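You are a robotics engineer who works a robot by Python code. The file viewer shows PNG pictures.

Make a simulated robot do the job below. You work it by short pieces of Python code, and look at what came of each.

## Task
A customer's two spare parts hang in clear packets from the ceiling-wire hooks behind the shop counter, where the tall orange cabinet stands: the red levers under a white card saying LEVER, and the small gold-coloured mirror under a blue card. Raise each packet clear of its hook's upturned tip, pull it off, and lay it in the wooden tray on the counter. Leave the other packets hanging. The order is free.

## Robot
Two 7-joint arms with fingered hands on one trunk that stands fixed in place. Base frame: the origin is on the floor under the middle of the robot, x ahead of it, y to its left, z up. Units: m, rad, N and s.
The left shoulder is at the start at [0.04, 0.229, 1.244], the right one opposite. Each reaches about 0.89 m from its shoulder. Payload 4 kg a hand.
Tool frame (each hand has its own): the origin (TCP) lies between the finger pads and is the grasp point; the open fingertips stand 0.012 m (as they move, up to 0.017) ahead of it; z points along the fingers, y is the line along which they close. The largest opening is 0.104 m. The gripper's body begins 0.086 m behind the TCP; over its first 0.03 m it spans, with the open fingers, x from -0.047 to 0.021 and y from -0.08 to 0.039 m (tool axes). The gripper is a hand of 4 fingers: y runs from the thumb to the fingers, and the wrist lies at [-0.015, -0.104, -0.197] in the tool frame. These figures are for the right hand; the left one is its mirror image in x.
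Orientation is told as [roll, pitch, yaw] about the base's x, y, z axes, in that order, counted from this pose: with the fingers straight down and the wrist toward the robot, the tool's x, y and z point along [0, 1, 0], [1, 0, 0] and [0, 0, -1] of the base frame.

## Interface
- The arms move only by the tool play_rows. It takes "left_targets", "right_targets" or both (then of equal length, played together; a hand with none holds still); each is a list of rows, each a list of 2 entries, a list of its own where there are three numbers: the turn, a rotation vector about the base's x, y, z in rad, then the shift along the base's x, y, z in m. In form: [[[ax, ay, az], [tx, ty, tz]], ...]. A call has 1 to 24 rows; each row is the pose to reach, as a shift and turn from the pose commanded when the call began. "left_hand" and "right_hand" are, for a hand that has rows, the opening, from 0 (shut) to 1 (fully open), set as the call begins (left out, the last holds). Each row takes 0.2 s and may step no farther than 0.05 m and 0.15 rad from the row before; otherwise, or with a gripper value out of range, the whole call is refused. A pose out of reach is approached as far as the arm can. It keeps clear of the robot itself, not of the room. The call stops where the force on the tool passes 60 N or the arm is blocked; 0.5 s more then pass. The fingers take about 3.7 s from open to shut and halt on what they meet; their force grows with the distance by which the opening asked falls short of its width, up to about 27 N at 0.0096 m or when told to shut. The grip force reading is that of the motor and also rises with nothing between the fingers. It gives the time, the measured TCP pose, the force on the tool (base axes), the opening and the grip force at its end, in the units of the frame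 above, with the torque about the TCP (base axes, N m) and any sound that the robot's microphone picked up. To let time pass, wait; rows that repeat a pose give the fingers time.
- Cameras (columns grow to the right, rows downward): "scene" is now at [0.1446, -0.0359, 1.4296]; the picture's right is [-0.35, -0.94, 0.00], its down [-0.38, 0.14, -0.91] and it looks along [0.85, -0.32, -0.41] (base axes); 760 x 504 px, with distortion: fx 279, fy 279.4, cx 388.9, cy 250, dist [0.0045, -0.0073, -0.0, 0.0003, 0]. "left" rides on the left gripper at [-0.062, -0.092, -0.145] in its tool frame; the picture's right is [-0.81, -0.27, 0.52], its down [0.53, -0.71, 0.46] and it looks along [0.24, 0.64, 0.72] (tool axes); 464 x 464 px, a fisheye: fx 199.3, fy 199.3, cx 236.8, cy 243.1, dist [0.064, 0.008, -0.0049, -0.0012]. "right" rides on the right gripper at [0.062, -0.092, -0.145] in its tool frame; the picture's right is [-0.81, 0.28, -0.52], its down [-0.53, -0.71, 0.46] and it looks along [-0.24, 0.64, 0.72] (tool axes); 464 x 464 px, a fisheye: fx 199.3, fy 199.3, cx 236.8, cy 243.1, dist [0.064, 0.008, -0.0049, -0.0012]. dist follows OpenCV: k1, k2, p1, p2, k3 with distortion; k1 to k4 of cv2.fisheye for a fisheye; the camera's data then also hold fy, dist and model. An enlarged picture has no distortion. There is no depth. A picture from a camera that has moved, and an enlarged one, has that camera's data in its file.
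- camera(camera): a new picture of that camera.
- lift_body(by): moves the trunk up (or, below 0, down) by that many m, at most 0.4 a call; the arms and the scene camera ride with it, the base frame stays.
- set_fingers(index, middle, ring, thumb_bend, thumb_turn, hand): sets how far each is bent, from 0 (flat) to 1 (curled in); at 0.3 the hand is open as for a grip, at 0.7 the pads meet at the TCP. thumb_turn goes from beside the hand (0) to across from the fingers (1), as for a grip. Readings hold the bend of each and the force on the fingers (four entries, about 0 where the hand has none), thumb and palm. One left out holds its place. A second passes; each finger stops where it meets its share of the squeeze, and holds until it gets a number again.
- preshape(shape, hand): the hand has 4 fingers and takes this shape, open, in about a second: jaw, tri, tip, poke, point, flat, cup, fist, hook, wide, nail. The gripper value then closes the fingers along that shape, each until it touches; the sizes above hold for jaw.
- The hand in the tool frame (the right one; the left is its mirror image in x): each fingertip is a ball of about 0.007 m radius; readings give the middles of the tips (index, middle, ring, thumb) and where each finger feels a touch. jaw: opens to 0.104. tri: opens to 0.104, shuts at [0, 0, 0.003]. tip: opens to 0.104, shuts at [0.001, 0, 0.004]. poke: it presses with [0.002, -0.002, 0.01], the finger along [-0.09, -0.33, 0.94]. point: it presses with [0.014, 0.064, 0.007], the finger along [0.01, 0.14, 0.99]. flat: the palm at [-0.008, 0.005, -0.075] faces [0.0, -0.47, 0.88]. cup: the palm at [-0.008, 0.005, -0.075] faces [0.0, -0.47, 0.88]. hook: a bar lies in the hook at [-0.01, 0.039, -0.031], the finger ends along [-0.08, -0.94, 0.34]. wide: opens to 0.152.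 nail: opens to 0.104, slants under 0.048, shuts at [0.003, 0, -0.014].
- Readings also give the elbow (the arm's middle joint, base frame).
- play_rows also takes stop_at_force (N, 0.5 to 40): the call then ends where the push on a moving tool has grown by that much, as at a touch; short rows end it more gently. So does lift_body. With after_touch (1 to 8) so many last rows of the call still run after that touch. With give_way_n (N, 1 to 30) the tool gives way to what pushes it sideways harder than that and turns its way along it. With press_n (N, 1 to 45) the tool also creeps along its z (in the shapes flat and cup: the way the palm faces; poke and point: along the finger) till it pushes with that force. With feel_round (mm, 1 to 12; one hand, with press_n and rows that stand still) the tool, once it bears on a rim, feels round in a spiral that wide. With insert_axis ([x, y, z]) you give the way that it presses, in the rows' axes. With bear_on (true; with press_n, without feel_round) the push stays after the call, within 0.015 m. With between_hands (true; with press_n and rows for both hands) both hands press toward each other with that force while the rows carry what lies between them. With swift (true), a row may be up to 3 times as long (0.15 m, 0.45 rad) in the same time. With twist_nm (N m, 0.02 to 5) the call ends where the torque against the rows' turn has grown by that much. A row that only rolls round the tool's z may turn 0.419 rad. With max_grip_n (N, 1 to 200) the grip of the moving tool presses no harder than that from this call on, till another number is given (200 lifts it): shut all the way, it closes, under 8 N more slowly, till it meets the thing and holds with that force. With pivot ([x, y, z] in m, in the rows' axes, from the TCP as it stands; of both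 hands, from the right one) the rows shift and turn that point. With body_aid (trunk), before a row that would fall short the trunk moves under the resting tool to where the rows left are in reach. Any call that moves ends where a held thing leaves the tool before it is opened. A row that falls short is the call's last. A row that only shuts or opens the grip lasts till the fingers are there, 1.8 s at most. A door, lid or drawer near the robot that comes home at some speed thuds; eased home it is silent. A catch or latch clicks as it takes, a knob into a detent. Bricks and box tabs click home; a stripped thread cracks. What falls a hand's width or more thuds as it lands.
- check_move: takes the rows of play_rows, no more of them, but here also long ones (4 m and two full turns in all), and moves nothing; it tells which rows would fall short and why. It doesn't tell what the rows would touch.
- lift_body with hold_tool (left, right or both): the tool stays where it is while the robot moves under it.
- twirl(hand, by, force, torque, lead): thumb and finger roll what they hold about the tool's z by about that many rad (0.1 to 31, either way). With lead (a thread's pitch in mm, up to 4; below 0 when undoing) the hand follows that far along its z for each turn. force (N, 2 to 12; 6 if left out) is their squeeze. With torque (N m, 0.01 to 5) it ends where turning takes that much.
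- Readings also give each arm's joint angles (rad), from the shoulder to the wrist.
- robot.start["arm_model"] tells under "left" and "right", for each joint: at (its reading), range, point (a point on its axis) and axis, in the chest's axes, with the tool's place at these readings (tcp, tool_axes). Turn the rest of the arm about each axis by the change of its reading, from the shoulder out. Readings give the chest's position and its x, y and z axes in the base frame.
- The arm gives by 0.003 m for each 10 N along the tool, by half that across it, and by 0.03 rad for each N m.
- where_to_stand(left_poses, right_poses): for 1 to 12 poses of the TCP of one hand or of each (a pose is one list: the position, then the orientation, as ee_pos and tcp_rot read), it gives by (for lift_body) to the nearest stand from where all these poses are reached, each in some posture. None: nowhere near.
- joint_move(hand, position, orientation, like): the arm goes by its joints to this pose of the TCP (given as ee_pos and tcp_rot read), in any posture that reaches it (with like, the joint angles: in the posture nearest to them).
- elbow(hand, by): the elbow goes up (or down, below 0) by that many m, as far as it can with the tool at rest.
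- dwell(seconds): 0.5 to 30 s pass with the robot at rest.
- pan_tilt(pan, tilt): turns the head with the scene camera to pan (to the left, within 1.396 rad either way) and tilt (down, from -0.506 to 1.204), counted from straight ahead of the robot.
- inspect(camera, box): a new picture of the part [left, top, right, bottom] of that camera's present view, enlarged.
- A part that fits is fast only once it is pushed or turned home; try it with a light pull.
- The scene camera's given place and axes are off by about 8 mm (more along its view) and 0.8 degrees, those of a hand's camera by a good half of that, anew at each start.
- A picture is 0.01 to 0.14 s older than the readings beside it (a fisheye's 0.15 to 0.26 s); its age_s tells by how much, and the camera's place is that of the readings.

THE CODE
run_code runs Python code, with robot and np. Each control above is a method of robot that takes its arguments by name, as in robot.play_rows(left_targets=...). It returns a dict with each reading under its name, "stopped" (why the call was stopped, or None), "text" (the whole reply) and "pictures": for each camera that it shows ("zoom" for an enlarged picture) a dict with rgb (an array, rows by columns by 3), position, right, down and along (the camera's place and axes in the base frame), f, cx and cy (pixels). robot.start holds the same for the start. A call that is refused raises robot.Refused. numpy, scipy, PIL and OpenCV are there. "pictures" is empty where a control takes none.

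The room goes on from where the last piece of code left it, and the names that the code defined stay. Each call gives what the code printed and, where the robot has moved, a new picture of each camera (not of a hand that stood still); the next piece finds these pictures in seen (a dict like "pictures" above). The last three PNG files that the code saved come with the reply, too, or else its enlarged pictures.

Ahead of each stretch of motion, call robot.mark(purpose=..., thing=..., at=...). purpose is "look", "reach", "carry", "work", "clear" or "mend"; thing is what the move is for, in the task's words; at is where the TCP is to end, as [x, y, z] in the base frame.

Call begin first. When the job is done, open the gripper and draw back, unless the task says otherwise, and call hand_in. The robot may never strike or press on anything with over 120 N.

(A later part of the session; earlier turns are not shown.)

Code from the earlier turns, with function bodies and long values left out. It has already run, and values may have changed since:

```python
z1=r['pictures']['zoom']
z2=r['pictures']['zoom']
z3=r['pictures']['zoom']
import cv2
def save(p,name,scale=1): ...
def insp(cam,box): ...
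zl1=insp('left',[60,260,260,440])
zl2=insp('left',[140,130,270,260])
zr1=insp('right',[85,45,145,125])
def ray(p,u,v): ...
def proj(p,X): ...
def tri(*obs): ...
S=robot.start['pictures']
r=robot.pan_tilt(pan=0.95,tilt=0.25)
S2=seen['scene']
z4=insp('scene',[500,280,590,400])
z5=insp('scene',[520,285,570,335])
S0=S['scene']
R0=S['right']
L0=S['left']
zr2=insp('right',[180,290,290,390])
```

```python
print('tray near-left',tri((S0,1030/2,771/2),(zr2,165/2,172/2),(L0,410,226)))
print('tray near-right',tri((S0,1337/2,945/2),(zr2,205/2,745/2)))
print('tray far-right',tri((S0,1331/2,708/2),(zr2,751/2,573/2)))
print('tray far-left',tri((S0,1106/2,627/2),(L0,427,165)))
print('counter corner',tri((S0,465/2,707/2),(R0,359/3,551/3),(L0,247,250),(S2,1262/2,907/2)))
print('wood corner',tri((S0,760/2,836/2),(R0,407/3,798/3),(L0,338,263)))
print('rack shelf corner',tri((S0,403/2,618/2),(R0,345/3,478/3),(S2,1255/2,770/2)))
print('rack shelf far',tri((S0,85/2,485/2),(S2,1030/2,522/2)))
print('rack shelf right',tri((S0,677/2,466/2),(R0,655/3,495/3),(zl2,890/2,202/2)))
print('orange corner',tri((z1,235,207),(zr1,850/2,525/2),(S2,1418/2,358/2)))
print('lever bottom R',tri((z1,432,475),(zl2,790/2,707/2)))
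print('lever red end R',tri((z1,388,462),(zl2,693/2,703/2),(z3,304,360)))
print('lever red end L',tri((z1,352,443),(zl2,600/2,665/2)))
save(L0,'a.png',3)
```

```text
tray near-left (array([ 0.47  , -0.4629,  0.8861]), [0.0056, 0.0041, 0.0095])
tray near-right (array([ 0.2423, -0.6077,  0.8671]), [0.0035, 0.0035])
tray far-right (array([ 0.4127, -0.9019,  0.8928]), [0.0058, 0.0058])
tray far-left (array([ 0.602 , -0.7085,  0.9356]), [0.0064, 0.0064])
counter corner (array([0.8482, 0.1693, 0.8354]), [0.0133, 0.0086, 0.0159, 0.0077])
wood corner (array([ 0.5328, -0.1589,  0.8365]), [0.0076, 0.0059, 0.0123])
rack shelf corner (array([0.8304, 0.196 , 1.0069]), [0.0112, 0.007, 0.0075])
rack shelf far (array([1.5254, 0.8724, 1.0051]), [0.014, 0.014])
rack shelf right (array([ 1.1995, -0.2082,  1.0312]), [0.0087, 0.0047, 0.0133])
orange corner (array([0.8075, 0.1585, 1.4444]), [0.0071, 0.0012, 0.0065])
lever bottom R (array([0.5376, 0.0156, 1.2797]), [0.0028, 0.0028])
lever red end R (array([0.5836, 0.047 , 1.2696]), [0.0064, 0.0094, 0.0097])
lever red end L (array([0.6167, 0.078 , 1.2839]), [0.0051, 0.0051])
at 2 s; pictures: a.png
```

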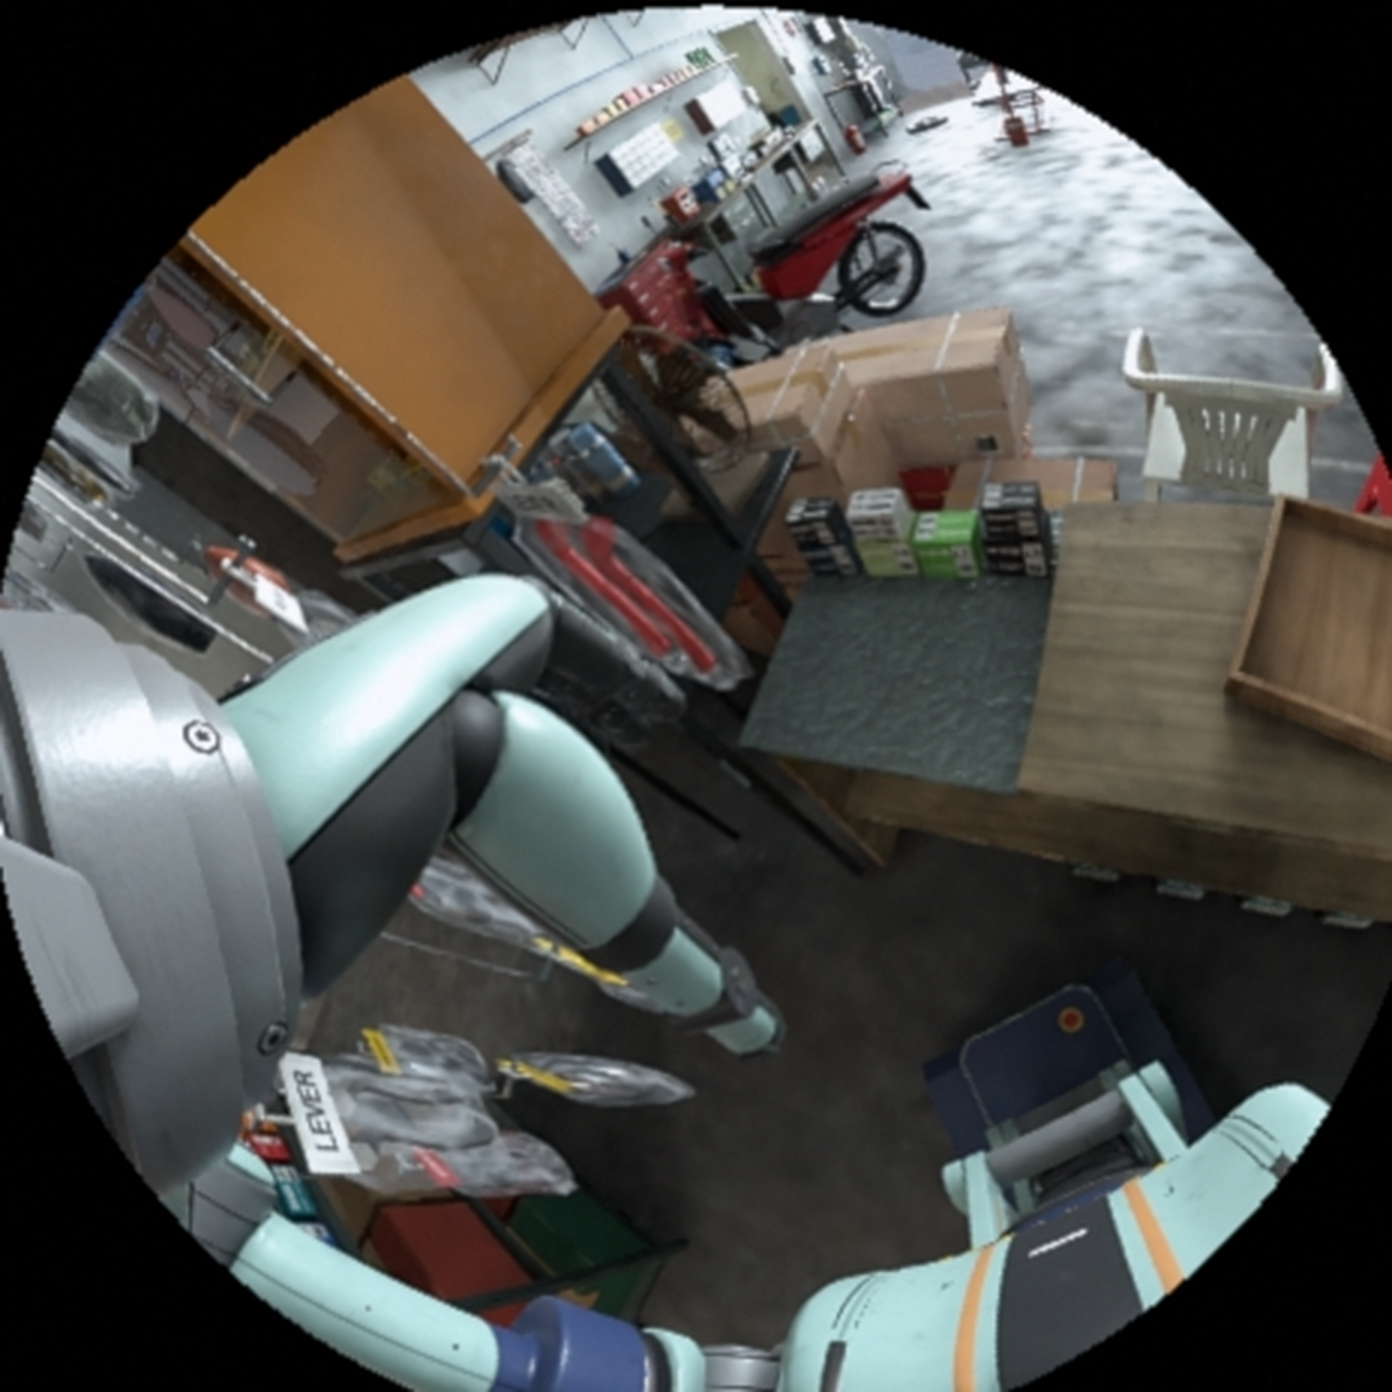

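```python
zl3=insp('left',[150,138,200,182]); save(zl3,'a.png',2)
zr3=insp('right',[108,58,134,92]); save(zr3,'b.png',2)
zr4=insp('right',[56,115,82,145]); save(zr4,'c.png',2)
for z in (zl3,zr3,zr4): print({a:(b if a!='rgb' else b.shape) for a,b in z.items()})
```

```text
{'position': array([ 0.2223, -0.0445,  1.6095]), 'right': array([-0.2756, -0.8086, -0.5198]), 'down': array([-0.7131,  0.5346, -0.4535]), 'along': array([ 0.6446,  0.2457, -0.724 ]), 'f': 1511.2, 'cx': 752.9, 'cy': 927.8, 'age_s': 0.192, 'rgb': (464, 464, 3)}
{'position': array([ 0.2141, -0.2706,  1.6688]), 'right': array([ 0.2745, -0.8102,  0.5178]), 'down': array([-0.713 , -0.5328, -0.4557]), 'along': array([ 0.6451, -0.2442, -0.724 ]), 'f': 1004.8, 'cx': 1074.4, 'cy': 1453.7, 'age_s': 0.188, 'rgb': (464, 464, 3)}
{'position': array([ 0.2141, -0.2706,  1.6688]), 'right': array([ 0.2745, -0.8102,  0.5178]), 'down': array([-0.713 , -0.5328, -0.4557]), 'along': array([ 0.6451, -0.2442, -0.724 ]), 'f': 1240.4, 'cx': 1717.6, 'cy': 1238.1, 'age_s': 0.188, 'rgb': (464, 464, 3)}
at 2 s; pictures: a.png, b.png, c.png
```

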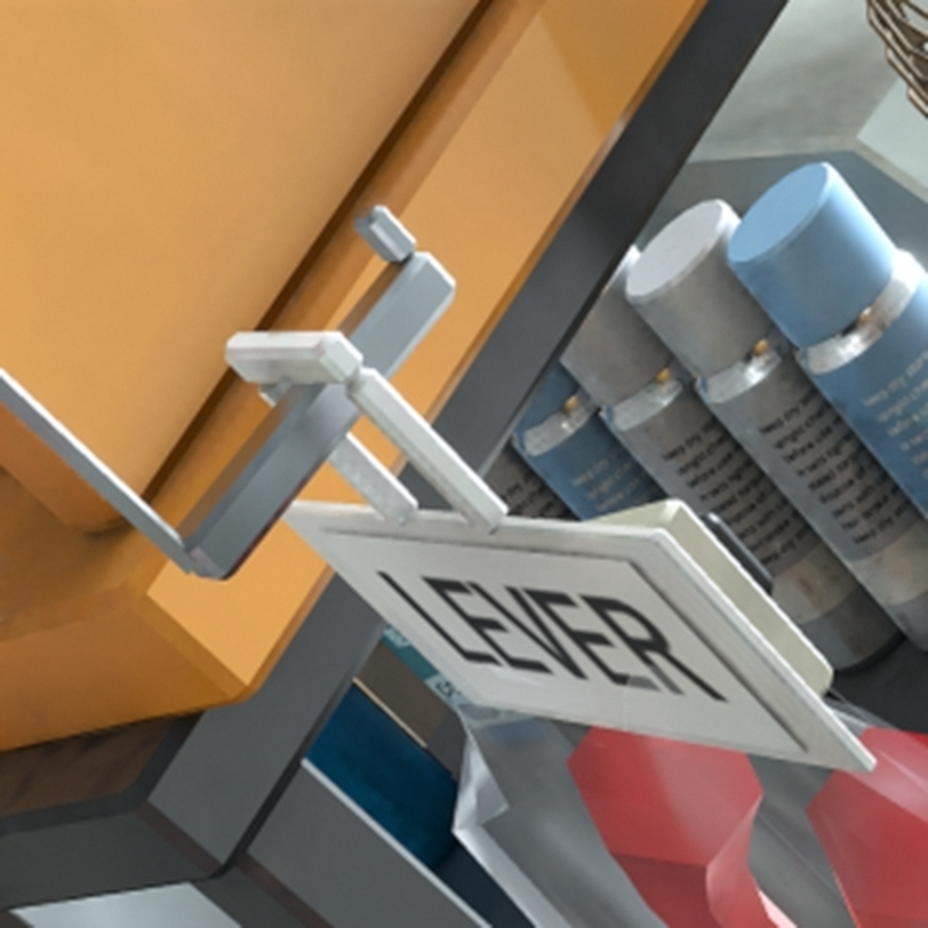

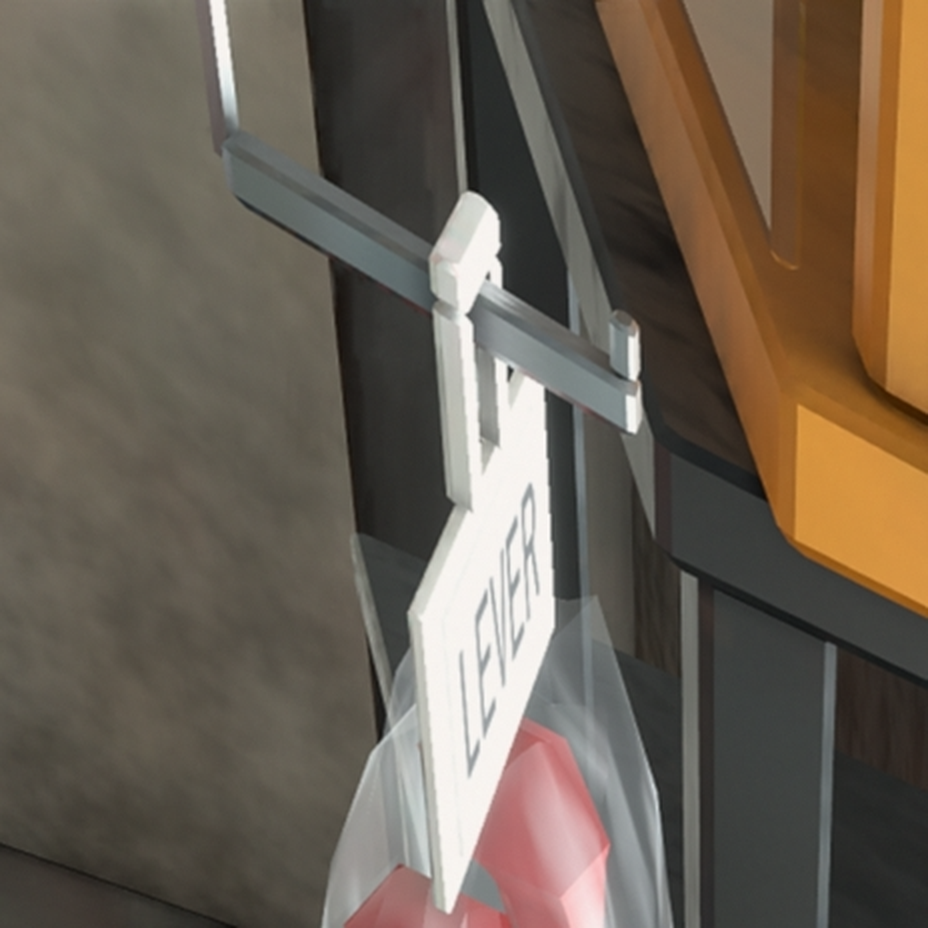

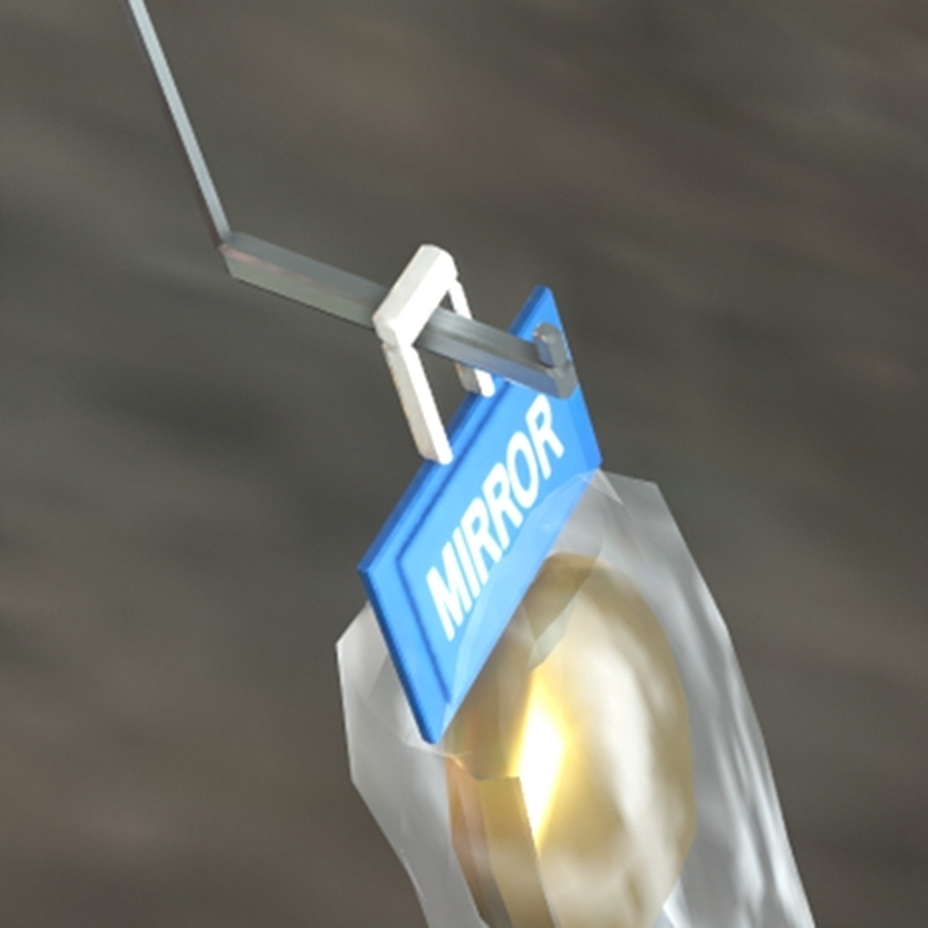

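```python
from scipy.optimize import least_squares
from scipy.spatial.transform import Rotation as Rot
CAL={'s':np.zeros(6),'r':np.zeros(6),'l':np.zeros(6)}
def corr(p,c):
    B=np.stack([p['right'],p['down'],p['along']],1)
    B2=B@Rot.from_rotvec(c[:3]).as_matrix()
    q=dict(p);q['right'],q['down'],q['along']=B2.T;q['position']=p['position']+B@c[3:]
    return q
OBS={
'l_tiptop':[('s',z1,318,64),('l',zl3,368/2,214/2),('r',zr3,623/2,315/2)],
'l_tipbot':[('s',z1,324,86),('l',zl3,452/2,291/2),('r',zr3,634/2,430/2)],
'l_corner':[('l',zl3,200/2,563/2),('r',zr3,228/2,160/2)],
'l_cTN':[('s',z1,332,101),('l',zl3,657/2,532/2),('r',zr3,415/2,613/2)],
'l_cBN':[('s',z1,347,174),('l',zl3,871/2,767/2),('r',zr3,442/2,910/2)],
'l_cTF':[('s',z1,266,119),('l',zl3,285/2,506/2),('r',zr3,535/2,345/2)],
'l_loopBN':[('l',zl3,498/2,520/2),('r',zr3,460/2,503/2)],
'l_loopTN':[('l',zl3,358/2,376/2),('r',zr3,446/2,309/2)],
'l_loopBF':[('l',zl3,410/2,514/2),('r',zr3,489/2,443/2)],
'm_corner':[('s',z2,167,138),('r',zr4,226/2,255/2),('s',z5,432/1.5,208/1.5)],
'm_tiptop':[('s',z2,290,91),('r',zr4,544/2,329/2),('s',z5,812/1.5,204/1.5)],
'm_tipbot':[('s',z2,301,110),('r',zr4,570/2,393/2),('s',z5,815/1.5,292/1.5)],
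'm_cTN':[('s',z2,269,191),('r',zr4,364/2,570/2),('s',z5,657/1.5,552/1.5)],
'm_cBN':[('s',z2,303,250),('r',zr4,429/2,742/2),('s',z4,588/1.5,366/1.5)],
'm_cTF':[('r',zr4,544/2,287/2),('s',z5,588/1.5,245/1.5)],
'm_loopBN':[('r',zr4,436/2,462/2),('s',z5,632/1.5,410/1.5),('s',z2,261,160)],
'm_loopTN':[('r',zr4,391/2,343/2),('s',z5,655/1.5,262/1.5)],
'y1_corner':[('s',z4,93/1.5,345/1.5),('r',zr1,88/2,793/2)],
'y1_cTN':[('s',z4,238/1.5,560/1.5),('r',zr1,192/2,893/2)],
'y1_bot':[('s',S2,482,502),('r',z3,154,438)],
'y2_bot':[('s',S2,797/2,970/2),('r',z3,65,439),('l',zl1,850/2,336/2)],
't_NL':[('s',S0,1030/2,771/2),('r',zr2,169/2,172/2),('l',L0,1230/3,676/3)],
't_NR':[('s',S0,1337/2,943/2),('r',zr2,206/2,746/2)],
't_FR':[('s',S0,1331/2,708/2),('r',zr2,751/2,573/2)],
't_FL':[('s',S0,1106/2,627/2),('l',L0,1281/3,495/3)],
't_NLb':[('s',S0,1022/2,795/2),('r',zr2,146/2,185/2)],
't_NRb':[('s',S0,1318/2,966/2),('r',zr2,175/2,737/2)],
'counter':[('s',S0,465/2,707/2),('r',R0,359/3,551/3),('l',L0,740/3,743/3),('s',S2,1262/2,907/2)],
'wood':[('s',S0,760/2,836/2),('r',R0,407/3,798/3),('l',L0,1017/3,788/3)],
'rack':[('s',S0,403/2,618/2),('r',R0,345/3,478/3),('s',S2,1255/2,770/2)],
'rackfar':[('s',S0,85/2,485/2),('s',S2,1030/2,522/2)],
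'rackR':[('s',z1,600,451),('r',R0,655/3,495/3),('l',zl2,890/2,202/2)],
'orange':[('s',z1,235,207),('r',zr3,798/2,403/2),('l',zl3,148/2,595/2),('s',S2,1418/2,358/2)],
'orangeR':[('s',z1,514,216),('r',R0,688/3,270/3),('l',L0,620/3,306/3)],
'box':[('s',S0,898/2,447/2),('l',L0,1008/3,309/3)],
'ext':[('s',S0,847/2,328/2),('l',L0,855/3,140/3),('r',R0,1046/3,500/3)],
'wheel':[('s',S0,815/2,418/2),('l',L0,880/3,268/3),('r',R0,916/3,545/3)],
'jack':[('s',S0,968/2,368/2),('l',L0,1016/3,131/3),('r',R0,1092/3,634/3)],
}
VERT=[('l_cTN','l_cBN'),('m_cTN','m_cBN')]
LEVEL=[('l_cTN','l_cTF'),('t_NL','t_NR'),('t_NL','t_FR'),('t_NL','t_FL'),('rack','rackfar'),('rack','rackR'),('orange','orangeR'),('t_NLb','t_NRb')]
FIX=[]  # (cam,pic,u,v,X)
def BA():
    names=list(OBS)
    x0=np.concatenate([np.zeros(18)]+[tri(*[o[1:] for o in OBS[n]])[0] if n not in('ext','jack','wheel') else ray(*OBS[n][0][1:])[0]+6*ray(*OBS[n][0][1:])[1] for n in names])
    pre=[]
    for i,n in enumerate(names):
        for c,p,u,v in OBS[n]:
            o,d=ray(p,u,v);B=np.stack([p['right'],p['down'],p['along']],1)
            sg=max(0.8/p['f'],0.0012)
            pre.append((i,'srl'.index(c),o,B,B.T@d,sg))
    def res(x):
        C=x[:18].reshape(3,6);P=x[18:].reshape(-1,3);Rs=[Rot.from_rotvec(c[:3]).as_matrix() for c in C]
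        r=[]
        for i,c,o,B,dc,sg in pre:
            w=P[i]-(o+B@C[c,3:]);w=w/np.linalg.norm(w)
            r.append((w-B@Rs[c]@dc)/sg)
        for c,p,u,v,X,sg in FIX:
            c='srl'.index(c);o,d=ray(p,u,v);B=np.stack([p['right'],p['down'],p['along']],1)
            w=X-(o+B@C[c,3:]);L=np.linalg.norm(w)
            r.append((w/L-B@Rs[c]@B.T@d)*L/sg)
        for c,k in zip(C,(1,.55,.55)):
            r.append(c[:3]/(0.009*k));r.append(c[3:]/(np.array([.005,.005,.008])*k))
        D=dict(zip(names,P))
        for a,b in VERT: r.append((D[a]-D[b])[:2]/0.002)
        for a,b in LEVEL: r.append((D[a]-D[b])[2:]/0.002)
        return np.concatenate(r)
    sol=least_squares(res,x0,loss='soft_l1',x_scale='jac')
    for c,v in zip('srl',sol.x[:18].reshape(3,6)): CAL[c]=v
    print('cost',sol.cost,CAL)
    return dict(zip(names,sol.x[18:].reshape(-1,3)))
PT=BA()
for n,v in PT.items(): print(n,v,[ (proj(corr(p,CAL[c]),v)[0]-[u,w]).round(1).tolist() for c,p,u,w in OBS[n]])
```

```text
cost 20.768266285931404 {'s': array([-0.0102, -0.0111, -0.0173,  0.0011,  0.0028,  0.0062]), 'r': array([-0.0029, -0.0007,  0.0027, -0.0001, -0.0024, -0.001 ]), 'l': array([ 0.0063,  0.0033, -0.0078,  0.0019,  0.    , -0.0024])}
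l_tiptop [0.6186 0.0439 1.5128] [[-0.3, -0.4], [-0.3, 0.1], [0.8, 2.0]]
l_tipbot [0.6183 0.0428 1.5013] [[0.7, 0.4], [-0.7, 0.1], [-0.3, 0.1]]
l_corner [0.5943 0.0809 1.5042] [[0.2, 0.2], [-0.1, -0.1]]
l_cTN [0.5624 0.0314 1.4859] [[-0.7, -0.6], [0.5, 0.5], [1.1, 0.6]]
l_cBN [0.5626 0.0316 1.4504] [[-0.1, -0.0], [0.6, 0.4], [-0.1, -0.7]]
l_cTF [0.6547 0.0874 1.4859] [[0.5, 0.7], [-1.3, -1.3], [-0.9, 1.0]]
l_loopBN [0.5958 0.0521 1.4863] [[0.4, 0.4], [-0.1, -0.5]]
l_loopTN [0.5959 0.0522 1.5071] [[0.6, 0.5], [-0.1, -1.1]]
l_loopBF [0.6181 0.0655 1.486 ] [[0.6, 0.5], [-0.1, -1.0]]
m_corner [0.665  0.3493 1.1945] [[-1.2, 1.0], [0.2, -1.0], [2.3, 0.4]]
m_tiptop [0.6892 0.3127 1.2024] [[-1.6, -0.1], [1.0, -0.1], [1.8, 2.4]]
m_tipbot [0.6883 0.3108 1.1913] [[0.8, -0.3], [-0.3, 0.9], [-1.3, -0.4]]
m_cTN [0.6325 0.3011 1.1751] [[0.2, 0.0], [-0.9, -0.8], [0.3, 1.0]]
m_cBN [0.6325 0.301  1.1398] [[0.2, -0.1], [-0.4, -0.1], [-0.1, 0.3]]
m_cTF [0.7293 0.3578 1.1695] [[6.3, 11.1], [-1.3, -5.2]]
m_loopBN [0.6668 0.3212 1.1756] [[-2.5, -2.2], [-0.3, 1.1], [1.3, -0.1]]
m_loopTN [0.6669 0.3215 1.1971] [[-0.1, 0.0], [0.4, 0.4]]
y1_corner [0.4349 0.331  1.2017] [[0.2, 0.2], [-0.7, -0.6]]
y1_cTN [0.4191 0.2762 1.1825] [[0.1, -0.0], [0.5, 0.8]]
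y1_bot [0.408  0.2603 0.9589] [[0.0, -0.1], [0.0, 0.2]]
y2_bot [0.3439 0.3872 0.897 ] [[-0.1, -0.4], [0.1, 0.0], [0.7, 0.0]]
t_NL [ 0.4729 -0.4674  0.8849] [[0.2, 0.0], [0.0, -0.0], [0.1, -0.1]]
t_NR [ 0.2432 -0.598   0.8843] [[0.5, -0.9], [-0.2, 0.0]]
t_FR [ 0.4181 -0.9051  0.8854] [[-0.6, 1.4], [0.3, -0.0]]
t_FL [ 0.6461 -0.7715  0.885 ] [[0.2, 0.4], [-0.4, -0.5]]
t_NLb [ 0.4741 -0.4683  0.8434] [[0.6, 0.1], [-0.0, -0.1]]
t_NRb [ 0.2436 -0.598   0.8436] [[-0.2, 0.4], [0.2, -0.0]]
counter [0.8768 0.1773 0.8053] [[-0.1, -0.2], [0.2, 0.8], [-0.0, 0.1], [-0.2, -0.2]]
wood [ 0.5316 -0.1628  0.8356] [[-0.3, 0.1], [-0.2, 0.3], [0.3, -0.5]]
rack [0.8506 0.2094 0.9873] [[-0.5, 0.2], [0.0, -1.3], [1.1, 1.1]]
rackfar [1.5088 0.8871 0.9872] [[-0.9, 0.5], [0.6, -0.2]]
rackR [ 1.2749 -0.215   0.9875] [[-0.2, -0.1], [1.0, 0.4], [0.1, 0.2]]
orange [0.8416 0.1771 1.4363] [[0.6, 0.5], [-1.3, -1.4], [-0.5, -0.5], [0.6, -0.1]]
orangeR [ 1.1028 -0.0835  1.4381] [[-0.2, 0.1], [0.8, 1.7], [-0.1, 0.2]]
box [ 1.437  -0.8608  0.9113] [[-0.3, -0.0], [0.4, -0.2]]
ext [ 8.7399 -4.3011  0.1892] [[-0.3, -0.1], [0.0, -0.3], [-0.1, 0.5]]
wheel [ 3.5215 -1.5166  0.3584] [[-0.2, -0.1], [0.2, 0.2], [0.2, 0.1]]
jack [ 6.1915 -4.8143  0.0043] [[-0.2, -0.1], [0.1, -0.0], [0.0, 0.2]]
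at 2 s; pictures: none, as the robot has not moved
```

```python
a=np.radians(31.2);U=np.array([np.cos(a),np.sin(a),0]);H=np.array([np.sin(a),-np.cos(a),0]);Z=np.array([0,0,1.])
CL=(PT['l_cTN']+PT['l_cTF'])/2; CM=PT['m_cTN']+0.053*U
def onplane(c,p,u,v,P0,n):
    o,d=ray(corr(p,CAL[c]),u,v);return o+d*((P0-o)@n)/(d@n)
def loc(X,P0): return np.array([(X-P0)@U,(X-P0)@H,X[2]])
print(CL,CM)
for nm,uv in dict(redRtop=(345,176),redLtop=(303,180),redRend=(388,462),redLend=(352,443),redRmid=(360,320),redLmid=(322,320),bagBR=(432,475),bagB=(385,476),bagR=(400,270),bagL=(280,300),bagTL=(258,198)).items():
    print('lever',nm,loc(onplane('s',z1,*uv,CL,H),CL))
for nm,uv in dict(L=(276,280),R=(317,280)).items():
    print('lever thick',nm,loc(onplane('r',z3,*uv,CL,U),CL))
for nm,uv in dict(L=(478/1.5,430/1.5),R=(630/1.5,430/1.5),gL=(512/1.5,410/1.5),gR=(603/1.5,410/1.5)).items():
    print('mirror thick',nm,loc(onplane('s',z4,*uv,CM,U),CM))
for nm,uv in dict(goldNtop=(572/1.5,385/1.5),goldNbot=(555/1.5,522/1.5),goldFtop=(548/1.5,265/1.5),bot=(555/1.5,720/1.5),stem=(520/1.5,618/1.5)).items():
    print('mirror',nm,loc(onplane('s',z4,*uv,CM,H),CM))
for nm,uv in dict(gold=(572/2,845/2)).items():
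    print('mirror',nm,loc(onplane('r',zr1,*uv,CM,H),CM))
def tric(*obs): return tri(*[(corr(p,CAL[c]),u,v) for c,p,u,v in obs])
print('m bottom',tric(('s',z2,415,425),('r',z3,232,369),('s',z4,555/1.5,715/1.5)))
print('gold c',tric(('s',z2,328,270),('r',zr1,572/2,845/2),('s',z4,558/1.5,400/1.5)))
print('white side bottom',tric(('s',S2,632,213),('r',zr1,415/2,563/2),('s',S0,35,147)))
print('white side hook',tric(('s',S2,1264/2,75/2),('l',L0,213/3,600/3)))
print('white side card TN',tric(('s',S2,1348/2,73/2),('l',L0,282/3,592/3)))
print('silver lever card',tric(('s',S2,765/2,410/2),('l',zl1,518/2,405/2)))
print('y2 loop',tric(('s',S2,787/2,672/2),('l',zl1,705/2,325/2)))
AM=robot.start['arm_model']
def fk(side,q,chestp=None,chestR=None):
    m=AM[side];R=np.eye(3);t=np.zeros(3);pts=[]
    for i in range(7):
        p=np.array(m['point'][i]);ax=np.array(m['axis'][i]);ax/=np.linalg.norm(ax)
        pts.append(R@p+t)
        Ri=Rot.from_rotvec(ax*(q[i]-m['at'][i])).as_matrix()
        t=R@(p-Ri@p)+t;R=R@Ri
    cp=np.array(robot.start['chest position']) if chestp is None else np.array(chestp)
    cR=np.array(robot.start['chest axes']).T if chestR is None else np.array(chestR).T
    return cp+cR@(R@np.array(m['tcp'])+t),cR@R@np.array(m['tool_axes']).T,np.array([cp+cR@p for p in pts])
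print(fk('right',robot.start['right_joint angles']))
print(fk('left',robot.start['left_joint angles']))
```

```text
[0.6085 0.0594 1.4859] [0.6779 0.3285 1.1751]
lever redRtop [-0.0503  0.      1.4495]
lever redLtop [ 0.0162 -0.      1.4496]
lever redRend [-0.0144  0.      1.2602]
lever redLend [0.0517 0.     1.2592]
lever redRmid [-0.0237  0.      1.3656]
lever redLmid [ 0.0475 -0.      1.3583]
lever bagBR [-0.085   0.      1.2698]
lever bagB [-0.0019 -0.      1.2449]
lever bagR [-0.0971  0.      1.4008]
lever bagL [ 0.1329 -0.      1.3656]
lever bagTL [0.116  0.     1.4409]
lever thick L [ 0.     -0.0303  1.3825]
lever thick R [0.     0.0245 1.4107]
mirror thick L [ 0.     -0.0204  1.0784]
mirror thick R [0.     0.0234 1.0909]
mirror thick gL [ 0.     -0.0113  1.0888]
mirror thick gR [-0.      0.0149  1.0961]
mirror goldNtop [-0.0322  0.      1.1208]
mirror goldNbot [-0.0439 -0.      1.0783]
mirror goldFtop [ 0.0598 -0.      1.1154]
mirror bot [-0.0996 -0.      1.0492]
mirror stem [-0.0087  0.      1.0154]
mirror gold [-0.0036  0.      1.1036]
m bottom (array([0.6437, 0.2994, 1.0082]), [0.0038, 0.002, 0.002])
gold c (array([0.6759, 0.3269, 1.0997]), [0.0009, 0.0028, 0.0019])
white side bottom (array([0.5412, 0.1946, 1.3965]), [0.0019, 0.0043, 0.0025])
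white side hook (array([0.5524, 0.233 , 1.593 ]), [0.001, 0.001])
white side card TN (array([0.5258, 0.1837, 1.5688]), [0.0073, 0.0073])
silver lever card (array([0.3057, 0.3783, 1.4043]), [0.0007, 0.0007])
y2 loop (array([0.3875, 0.4654, 1.1455]), [0.0009, 0.0009])
(array([ 0.2874, -0.333 ,  1.5282]), array([[ 0.0014,  0.9999,  0.0136],
       [ 1.    , -0.0014, -0.0005],
       [-0.0004,  0.0136, -0.9999]]), array([[ 0.0404, -0.1575,  1.2439],
       [ 0.0404, -0.2285,  1.2439],
       [ 0.0195, -0.3018,  1.3137],
       [-0.0101, -0.4594,  1.4964],
       [ 0.0464, -0.4385,  1.583 ],
       [ 0.1802, -0.3477,  1.7239],
       [ 0.2139, -0.3478,  1.6805]]))
(array([0.2951, 0.0197, 1.4696]), array([[-0.    ,  0.9999,  0.0118],
       [ 1.    , -0.    ,  0.0025],
       [ 0.0025,  0.0118, -0.9999]]), array([[0.0404, 0.1584, 1.2439],
       [0.0405, 0.2293, 1.2439],
       [0.0964, 0.2633, 1.3239],
       [0.2238, 0.3156, 1.5242],
       [0.2234, 0.2304, 1.5863],
       [0.1882, 0.0342, 1.6656],
       [0.2219, 0.0343, 1.6221]]))
at 2 s; pictures: none, as the robot has not moved
```

```python
from scipy.spatial.transform import Slerp
from scipy.interpolate import CubicSpline
R_0=np.array([[0,1,0],[1,0,0],[0,0,-1.]]).T
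def R_of(rpy): return Rot.from_euler('xyz',rpy).as_matrix()@R_0
def rpy_of(R): return Rot.from_matrix(R@R_0.T).as_euler('xyz')
LEAN=Rot.from_rotvec([0,0.0125,0]).as_matrix()
def fk2(q):
    p,R,pts=fk('right',q);return LEAN@p,LEAN@R,pts@LEAN.T
rng=np.array(AM['right']['range'])
def ik(p,R,q0,w=0.02):
    def f(q):
        pp,RR,_=fk2(q)
        return np.concatenate([(pp-p)*10,Rot.from_matrix(RR@R.T).as_rotvec()*2,w*(q-q0)])
    s=least_squares(f,np.clip(q0,rng[:,0]+.011,rng[:,1]-.011),bounds=(rng[:,0]+.01,rng[:,1]-.01))
    return s.x,np.linalg.norm(s.fun[:3])/10,np.linalg.norm(s.fun[3:6])/2
def bez(P,t):
    P=[np.array(p,float) for p in P]
    while len(P)>1: P=[(1-t)*a+t*b for a,b in zip(P[:-1],P[1:])]
    return P[0]
def sample(fn,vmax=0.04,wmax=0.13,ease=(True,True),n=None):
    ts=np.linspace(0,1,401);ps=[fn(t) for t in ts]
    ds=[max(np.linalg.norm(b[0]-a[0])/vmax,np.linalg.norm(Rot.from_matrix(b[1]@a[1].T).as_rotvec())/wmax,1e-9) for a,b in zip(ps[:-1],ps[1:])]
    s=np.concatenate([[0],np.cumsum(ds)])
    def prof(n):
        v=np.ones(n)
        for i,k in enumerate((0.35,0.7)):
            if ease[0] and i<n: v[i]=min(v[i],k)
        for i,k in enumerate((0.25,0.55,0.8)):
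            if ease[1] and i<n: v[-1-i]=min(v[-1-i],k)
        return v
    if n is None:
        n=1
        while prof(n).sum()<s[-1]: n+=1
    v=prof(n);c=np.cumsum(v)/v.sum()*s[-1]
    return [fn(float(np.clip(np.interp(x,s,ts),0,1))) for x in c]
def slerp(Ra,Rb,t): return Rot.from_rotvec(Rot.from_matrix(Rb@Ra.T).as_rotvec()*np.clip(t,0,1)).as_matrix()@Ra
CMD=[np.array([0.3061,-0.3335,1.5242]),R_of([0,0,0])]
def rows_of(poses,base=None):
    b=base or CMD
    return [[Rot.from_matrix(R@b[1].T).as_rotvec().round(5).tolist(),(p-b[0]).round(5).tolist()] for p,R in poses]
RG=np.stack([-Z,-H,U],1); print(np.linalg.det(RG),rpy_of(RG))
def W(P0,u,h,z): X=P0+u*U+h*H;X=X.copy();X[2]=z;return X
PRE_L=W(CL,-0.115,0.0,1.372)
p0,R0c=CMD
path1=sample(lambda t:(bez([p0,W(CL,-0.30,0.16,1.44),W(CL,-0.17,0.02,1.372),PRE_L],t),slerp(R0c,RG,t/0.9)))
print(len(path1))
q=np.array(robot.start['right_joint angles'])
for p,R in path1:
    q,e1,e2=ik(p,R,q);pts=fk2(q)[2]
    print(p,q.round(2),round(e1,4),round(e2,3),'elbow',pts[3].round(2),'wrist',pts[5].round(2))
q_pre=q
print(robot.check_move(right_targets=rows_of(path1+[(W(CL,-0.022,0,1.372),RG),(W(CL,-0.022,0.06,1.383),RG)]))['text'])
```

```text
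0.9999999999999998 [-1.5708  0.      2.1153]
22
[ 0.3124 -0.3285  1.5201] [ 0.29  2.34  0.68  1.59  2.28 -1.67  0.43] 0.0 0.0 elbow [ 0.01 -0.46  1.49] wrist [ 0.2  -0.34  1.71]
[ 0.3245 -0.318   1.5118] [ 0.29  2.32  0.69  1.66  2.25 -1.59  0.42] 0.0 0.0 elbow [ 0.01 -0.47  1.49] wrist [ 0.2  -0.33  1.7 ]
[ 0.3409 -0.3021  1.5003] [ 0.28  2.29  0.72  1.75  2.2  -1.48  0.4 ] 0.0 0.0 elbow [ 0.01 -0.48  1.48] wrist [ 0.21 -0.32  1.68]
[ 0.3562 -0.2855  1.4891] [ 0.27  2.26  0.73  1.85  2.14 -1.37  0.38] 0.0 0.0 elbow [ 0.02 -0.48  1.48] wrist [ 0.21 -0.31  1.66]
[ 0.3705 -0.2681  1.4782] [ 0.26  2.23  0.75  1.93  2.08 -1.25  0.37] 0.0 0.0 elbow [ 0.02 -0.49  1.47] wrist [ 0.21 -0.29  1.63]
[ 0.3838 -0.2501  1.4676] [ 0.24  2.21  0.76  2.02  2.01 -1.14  0.36] 0.0 0.0 elbow [ 0.03 -0.49  1.46] wrist [ 0.22 -0.28  1.61]
[ 0.3962 -0.2317  1.4574] [ 0.21  2.19  0.77  2.09  1.93 -1.03  0.35] 0.0 0.0 elbow [ 0.03 -0.5   1.46] wrist [ 0.22 -0.27  1.59]
[ 0.4077 -0.213   1.4476] [ 0.18  2.18  0.78  2.16  1.84 -0.92  0.35] 0.0 0.0 elbow [ 0.04 -0.5   1.46] wrist [ 0.22 -0.26  1.57]
[ 0.4185 -0.1942  1.4383] [ 0.15  2.18  0.78  2.22  1.73 -0.81  0.36] 0.0 0.0 elbow [ 0.05 -0.5   1.46] wrist [ 0.23 -0.25  1.54]
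[ 0.4284 -0.1754  1.4294] [ 0.11  2.17  0.78  2.28  1.59 -0.7   0.38] 0.0 0.0 elbow [ 0.06 -0.5   1.46] wrist [ 0.24 -0.25  1.52]
[ 0.4377 -0.1567  1.421 ] [ 0.05  2.17  0.79  2.32  1.43 -0.61  0.42] 0.0 0.0 elbow [ 0.07 -0.5   1.46] wrist [ 0.25 -0.24  1.5 ]
[ 0.4463 -0.1383  1.4132] [-0.03  2.17  0.81  2.35  1.24 -0.54  0.48] 0.0 0.0 elbow [ 0.09 -0.5   1.45] wrist [ 0.26 -0.23  1.48]
[ 0.4543 -0.1203  1.406 ] [-0.14  2.16  0.86  2.37  1.04 -0.49  0.52] 0.0 0.0 elbow [ 0.11 -0.5   1.45] wrist [ 0.27 -0.23  1.46]
[ 0.4618 -0.1029  1.3993] [-0.26  2.15  0.92  2.38  0.85 -0.45  0.54] 0.0 0.0 elbow [ 0.13 -0.5   1.44] wrist [ 0.28 -0.22  1.45]
[ 0.4688 -0.0863  1.3934] [-0.38  2.15  0.99  2.38  0.69 -0.4   0.54] 0.0 0.0 elbow [ 0.15 -0.5   1.43] wrist [ 0.29 -0.22  1.43]
[ 0.4754 -0.0704  1.388 ] [-0.5   2.15  1.05  2.36  0.54 -0.35  0.53] 0.0 0.0 elbow [ 0.17 -0.5   1.42] wrist [ 0.31 -0.22  1.42]
[ 0.4817 -0.0556  1.3834] [-0.61  2.15  1.11  2.33  0.41 -0.28  0.49] 0.0 0.0 elbow [ 0.19 -0.5   1.41] wrist [ 0.33 -0.22  1.41]
[ 0.4876 -0.0419  1.3795] [-0.72  2.16  1.18  2.29  0.3  -0.2   0.44] 0.0 0.0 elbow [ 0.21 -0.5   1.4 ] wrist [ 0.34 -0.21  1.4 ]
[ 0.4932 -0.0295  1.3764] [-0.81  2.18  1.23  2.24  0.21 -0.1   0.38] 0.0 0.0 elbow [ 0.22 -0.5   1.38] wrist [ 0.36 -0.21  1.39]
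[ 0.4976 -0.0206  1.3745] [-0.88  2.19  1.27  2.2   0.16 -0.02  0.33] 0.0 0.0 elbow [ 0.24 -0.49  1.38] wrist [ 0.38 -0.21  1.39]
[ 0.5046 -0.0082  1.3725] [-0.93  2.23  1.31  2.16  0.14 -0.01  0.31] 0.0 0.0 elbow [ 0.25 -0.48  1.37] wrist [ 0.39 -0.2   1.39]
[ 0.5102 -0.0002  1.372 ] [-0.95  2.26  1.32  2.14  0.13 -0.02  0.31] 0.0 0.0 elbow [ 0.26 -0.48  1.38] wrist [ 0.4  -0.19  1.39]
every row is in reach
right fingertips at the last pose, as now bent (base frame): [[0.592, 0.048, 1.377], [0.593, 0.049, 1.394], [0.589, 0.047, 1.411], [0.652, -0.053, 1.383]]
at 2 s; pictures: scene
```

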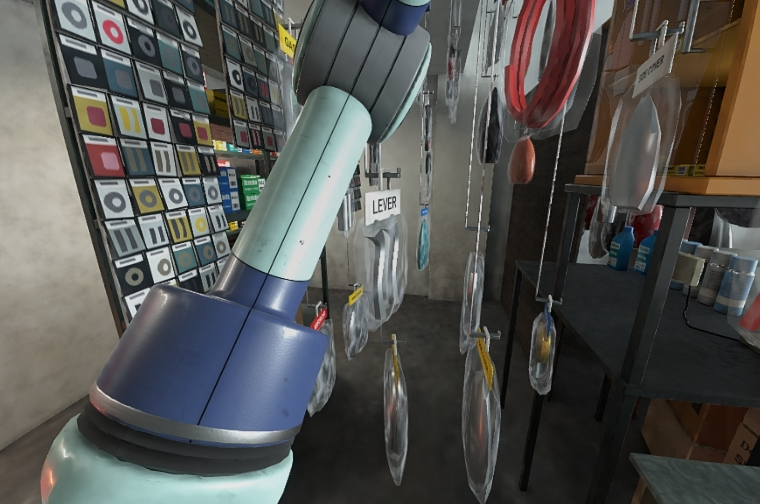

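```python
TC=(PT['t_NL']+PT['t_NR']+PT['t_FR']+PT['t_FL'])/4
TL=(PT['t_FL']+PT['t_FR']-PT['t_NL']-PT['t_NR'])/2;TW=(PT['t_NL']+PT['t_FL']-PT['t_NR']-PT['t_FR'])/2
print(TC,np.linalg.norm(TL),np.linalg.norm(TW),np.degrees(np.arctan2(TL[1],TL[0])),np.degrees(np.arctan2(TW[1],TW[0])))
b=np.radians(29.8);TU=np.array([np.cos(b),np.sin(b),0]);TH=np.array([np.sin(b),-np.cos(b),0])
def T(u,h,z): X=TC+u*TU+h*TH;X[2]=z;return X
def Rplace(tilt):
    t=np.radians(tilt);z=-np.cos(t)*Z-np.sin(t)*TU;x=-TH;return np.stack([x,np.cross(z,x),z],1)
def show(path,q,every=3):
    for i,(p,R) in enumerate(path):
        q,e1,e2=ik(p,R,q);pts=fk2(q)[2]
        if i%every==0 or i==len(path)-1: print(i,p,q.round(2),round(e1,4),round(e2,3),'elbow',pts[3].round(2),'wrist',pts[5].round(2))
    return q
A=W(CL,-0.022,0.06,1.383);B=T(0.0,-0.01,1.0);RP=Rplace(55);print(RP,np.linalg.norm(Rot.from_matrix(RP@RG.T).as_rotvec()))
pa=sample(lambda t:(bez([A,A+0.2*H,B+0.25*Z,B],t),slerp(RG,RP,t)),vmax=0.045)
q=show(pa,q_pre)
q=show([(T(0.0,-0.01,0.91),RP)],q)
A=T(0.05,-0.01,0.95);B=W(CM,-0.115,0,1.095)
pb=sample(lambda t:(bez([A,A+0.2*Z,B+0.2*H,B],t),slerp(RP,RG,t)),vmax=0.045)
q=show(pb,q)
q=show([(W(CM,-0.02,0,1.095),RG),(W(CM,-0.02,0.06,1.106),RG)],q,1)
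poses=[list(W(CM,-0.02,0,1.095))+list(rpy_of(RG)),list(T(0.0,-0.01,0.91))+list(rpy_of(RP)),list(T(0.1,-0.01,0.91))+list(rpy_of(RP)),list(T(-0.06,-0.01,0.91))+list(rpy_of(RP))]
print(robot.where_to_stand(right_poses=[[float(x) for x in p] for p in poses])['text'])
```

```text
[ 0.4451 -0.6855  0.8849] 0.35165292544257654 0.26421342997497854 -60.33541231166511 29.999837238991162
[[-0.497   0.4977 -0.7108]
 [ 0.8678  0.2851 -0.4071]
 [-0.     -0.8192 -0.5736]] 2.729939532207297
0 [ 0.6256 -0.0121  1.3829] [-1.02  2.41  1.3   1.72  0.13  0.23  0.3 ] 0.0 0.0 elbow [ 0.3  -0.44  1.38] wrist [ 0.51 -0.2   1.4 ]
3 [ 0.6434 -0.0952  1.3748] [-0.64  2.42  0.86  1.71  0.19  0.24  0.62] 0.0 0.0 elbow [ 0.24 -0.44  1.45] wrist [ 0.49 -0.25  1.44]
6 [ 0.6304 -0.2112  1.3509] [-0.31  2.52  0.37  1.72  0.21  0.37  0.94] 0.0 0.0 elbow [ 0.17 -0.42  1.51] wrist [ 0.47 -0.32  1.47]
9 [ 0.5953 -0.3341  1.3132] [-0.17  2.56  0.08  1.69 -0.02  0.55  1.3 ] 0.0 0.0 elbow [ 0.14 -0.42  1.52] wrist [ 0.45 -0.39  1.47]
12 [ 0.5506 -0.4499  1.2638] [-0.15  2.56 -0.13  1.62 -0.2   0.72  1.52] 0.0 0.0 elbow [ 0.13 -0.42  1.52] wrist [ 0.44 -0.46  1.46]
15 [ 0.5024 -0.556   1.1989] [-0.28  2.56 -0.31  1.49 -0.29  0.85  1.65] 0.0 0.0 elbow [ 0.16 -0.43  1.51] wrist [ 0.45 -0.54  1.41]
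18 [ 0.4614 -0.6375  1.1171] [-0.57  2.54 -0.41  1.28 -0.3   0.95  1.78] 0.0 0.0 elbow [ 0.23 -0.43  1.46] wrist [ 0.48 -0.6   1.34]
21 [ 0.4413 -0.6747  1.0278] [-1.01  2.51 -0.37  0.94 -0.24  1.12  1.95] 0.0 0.0 elbow [ 0.3  -0.44  1.36] wrist [ 0.52 -0.63  1.23]
23 [ 0.4401 -0.6768  1.    ] [-1.14  2.4  -0.07  0.8  -0.54  1.24  2.13] 0.0006 0.003 elbow [ 0.3  -0.46  1.32] wrist [ 0.53 -0.64  1.2 ]
0 [ 0.4401 -0.6768  0.91  ] [-1.14  2.31 -0.    1.03 -0.71  0.95  2.28] 0.0208 0.107 elbow [ 0.28 -0.48  1.31] wrist [ 0.5  -0.62  1.13]
0 [ 0.4837 -0.6514  0.9595] [-1.14  2.42  0.    0.92 -0.6   1.07  2.22] 0.0142 0.077 elbow [ 0.3  -0.46  1.32] wrist [ 0.55 -0.6   1.17]
3 [ 0.494  -0.6108  1.0204] [-0.83  2.4  -0.06  1.21 -0.64  0.92  2.11] 0.0 0.0 elbow [ 0.26 -0.46  1.39] wrist [ 0.52 -0.57  1.24]
6 [ 0.5193 -0.5052  1.0647] [-0.51  2.42 -0.08  1.65 -0.74  0.62  2.13] 0.0 0.0 elbow [ 0.21 -0.46  1.45] wrist [ 0.48 -0.48  1.28]
9 [ 0.5468 -0.3788  1.0872] [-0.44  2.54  0.    1.92 -0.79  0.29  2.2 ] 0.0 0.0 elbow [ 0.21 -0.42  1.48] wrist [ 0.46 -0.38  1.29]
12 [ 0.5713 -0.2501  1.0978] [-0.74  2.24  0.65  2.06 -1.85  0.54  2.99] 0.0001 0.001 elbow [ 0.23 -0.49  1.39] wrist [ 0.44 -0.28  1.28]
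15 [ 0.5917 -0.1204  1.1017] [-1.14  2.32  1.12  2.03 -2.08  0.61  2.99] 0.0069 0.078 elbow [ 0.29 -0.46  1.33] wrist [ 0.46 -0.2   1.27]
18 [0.6057 0.0102 1.1013] [-1.14  2.56  1.09  1.91 -2.17  0.35  2.99] 0.0267 0.194 elbow [ 0.34 -0.4   1.35] wrist [ 0.48 -0.13  1.26]
21 [0.6084 0.1415 1.0981] [-1.14  2.56  1.1   1.94 -2.4   0.11  2.99] 0.118 0.272 elbow [ 0.34 -0.4   1.35] wrist [ 0.46 -0.12  1.26]
24 [0.5898 0.2476 1.0952] [-1.14  2.56  1.04  2.06 -1.05 -0.24  1.37] 0.2 0.2 elbow [ 0.34 -0.4   1.35] wrist [ 0.43 -0.12  1.23]
26 [0.5795 0.269  1.095 ] [-1.14  2.56  1.04  2.07 -1.19 -0.24  1.43] 0.2153 0.212 elbow [ 0.34 -0.4   1.35] wrist [ 0.43 -0.12  1.23]
0 [0.6608 0.3182 1.095 ] [-1.14  2.56  1.07  1.98 -1.39 -0.2   1.65] 0.2861 0.188 elbow [ 0.34 -0.4   1.35] wrist [ 0.46 -0.12  1.24]
1 [0.6918 0.2668 1.106 ] [-1.14  2.56  1.04  1.91 -1.5  -0.21  1.76] 0.2519 0.167 elbow [ 0.34 -0.4   1.35] wrist [ 0.48 -0.13  1.24]
by: None
at 2 s; pictures: scene
```

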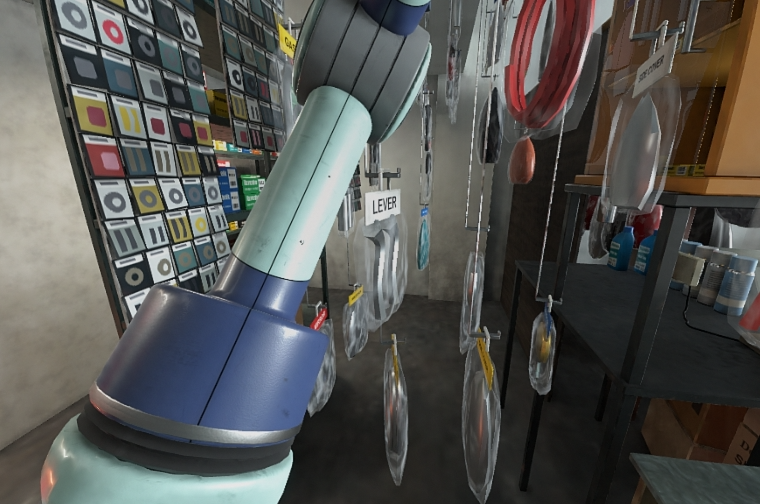

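```python
def wts(*prs,side='right'):
    ps=[[float(x) for x in list(p)+list(rpy_of(R))] for p,R in prs]
    return robot.where_to_stand(**{side+'_poses':ps})['text']
def Raxis(ax,deg): return Rot.from_rotvec(np.array(ax)*np.radians(deg)).as_matrix()
for tilt in (55,45,35,-40):
    for u in (-0.06,0.0,0.1):
        q,e1,e2=ik(T(u,-0.01,0.91),Rplace(tilt),np.array([0.6,0.9,-0.7,0.9,0,0.5,0.]),0.005)
        print('tray',tilt,u,wts((T(u,-0.01,0.91),Rplace(tilt))),q.round(2),round(e1,4),round(e2,3))
for pitch in (0,15,30,45,-15):
    R=Raxis(-H,pitch)@RG
    for u in (-0.02,-0.1):
        q,e1,e2=ik(W(CM,u,0,1.095),R,np.array([1.4,-0.2,-1.5,0.8,0,0.5,0.]),0.005)
        print('mirror',pitch,u,R[:,2],wts((W(CM,u,0,1.095),R)),q.round(2),round(e1,4),round(e2,3))
RH=np.stack([Z,H,U],1)
print('handshake',wts((W(CM,-0.02,0,1.095),RH)))
print('lever',wts((W(CL,-0.02,0,1.372),RG)))
```

```text
tray 55 -0.06 by: -0.1 [ 1.18  1.17 -1.39  0.83 -1.8   1.53  2.3 ] 0.0 0.0
tray 55 0.0 by: None [ 1.36  0.99 -1.7   0.64 -1.63  1.49  2.29] 0.0 0.0
tray 55 0.1 by: None [ 1.37  0.64 -1.71  0.18 -1.6   1.47  2.18] 0.01 0.056
tray 45 -0.06 by: -0.1 [ 1.07  1.27 -1.21  0.92 -1.71  1.46  2.27] 0.0 0.0
tray 45 0.0 by: None [ 1.25  1.12 -1.43  0.8  -1.67  1.45  2.3 ] 0.0 0.0
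tray 45 0.1 by: None [ 1.4   0.69 -1.91  0.18 -1.27  1.41  2.12] 0.0018 0.01
tray 35 -0.06 by: -0.1 [ 0.94  1.35 -1.09  0.99 -1.57  1.35  2.22] 0.0 0.0
tray 35 0.0 by: -0.1 [ 1.14  1.22 -1.26  0.9  -1.59  1.37  2.27] 0.0 0.0
tray 35 0.1 by: None [ 1.41  0.93 -1.71  0.57 -1.36  1.31  2.24] 0.0 0.0
tray -40 -0.06 by: -0.2 [ 0.44  1.18 -0.81  0.19  0.    1.62  1.13] 0.0004 0.002
tray -40 0.0 by: -0.2 [ 0.38  1.27 -0.85  0.54  0.12  1.35  1.12] 0.0 0.0
tray -40 0.1 by: -0.2 [ 0.58  1.2  -0.93  0.65  0.01  1.14  1.18] 0.0 0.0
mirror 0 -0.02 [0.8554 0.518  0.    ] by: -0.1 [ 1.23 -0.18 -1.39  0.91 -0.17  0.13 -0.25] 0.0 0.0
mirror 0 -0.1 [0.8554 0.518  0.    ] by: -0.1 [ 1.19  0.05 -1.46  1.41 -0.23 -0.15 -0.18] 0.0 0.0
mirror 15 -0.02 [ 0.8262  0.5004 -0.2588] by: -0.1 [ 1.54 -0.21 -1.81  0.9   0.08  0.11  0.17] 0.0 0.0
mirror 15 -0.1 [ 0.8262  0.5004 -0.2588] by: -0.1 [ 1.53  0.03 -1.75  1.41  0.12 -0.18  0.05] 0.0 0.0
mirror 30 -0.02 [ 0.7408  0.4486 -0.5   ] by: None [ 1.73 -0.34 -2.12  0.71  0.07  0.34  0.72] 0.0 0.0
mirror 30 -0.1 [ 0.7408  0.4486 -0.5   ] by: 0.0 [ 1.86 -0.1  -2.07  1.31  0.37  0.01  0.39] 0.0 0.0
mirror 45 -0.02 [ 0.6048  0.3663 -0.7071] by: None [ 1.58 -0.39 -1.57  0.48 -0.96  0.71  1.34] 0.0106 0.042
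mirror 45 -0.1 [ 0.6048  0.3663 -0.7071] by: 0.0 [ 2.01 -0.26 -2.29  1.11  0.26  0.34  0.92] 0.0 0.0
mirror -15 -0.02 [0.8262 0.5004 0.2588] by: -0.2 [ 1.02 -0.28 -1.09  0.76 -0.18  0.37 -0.77] 0.0 0.0
mirror -15 -0.1 [0.8262 0.5004 0.2588] by: -0.2 [ 0.86 -0.04 -1.13  1.31 -0.42  0.1  -0.55] 0.0 0.0
handshake by: None
lever by: 0.0
at 2 s; pictures: scene
```

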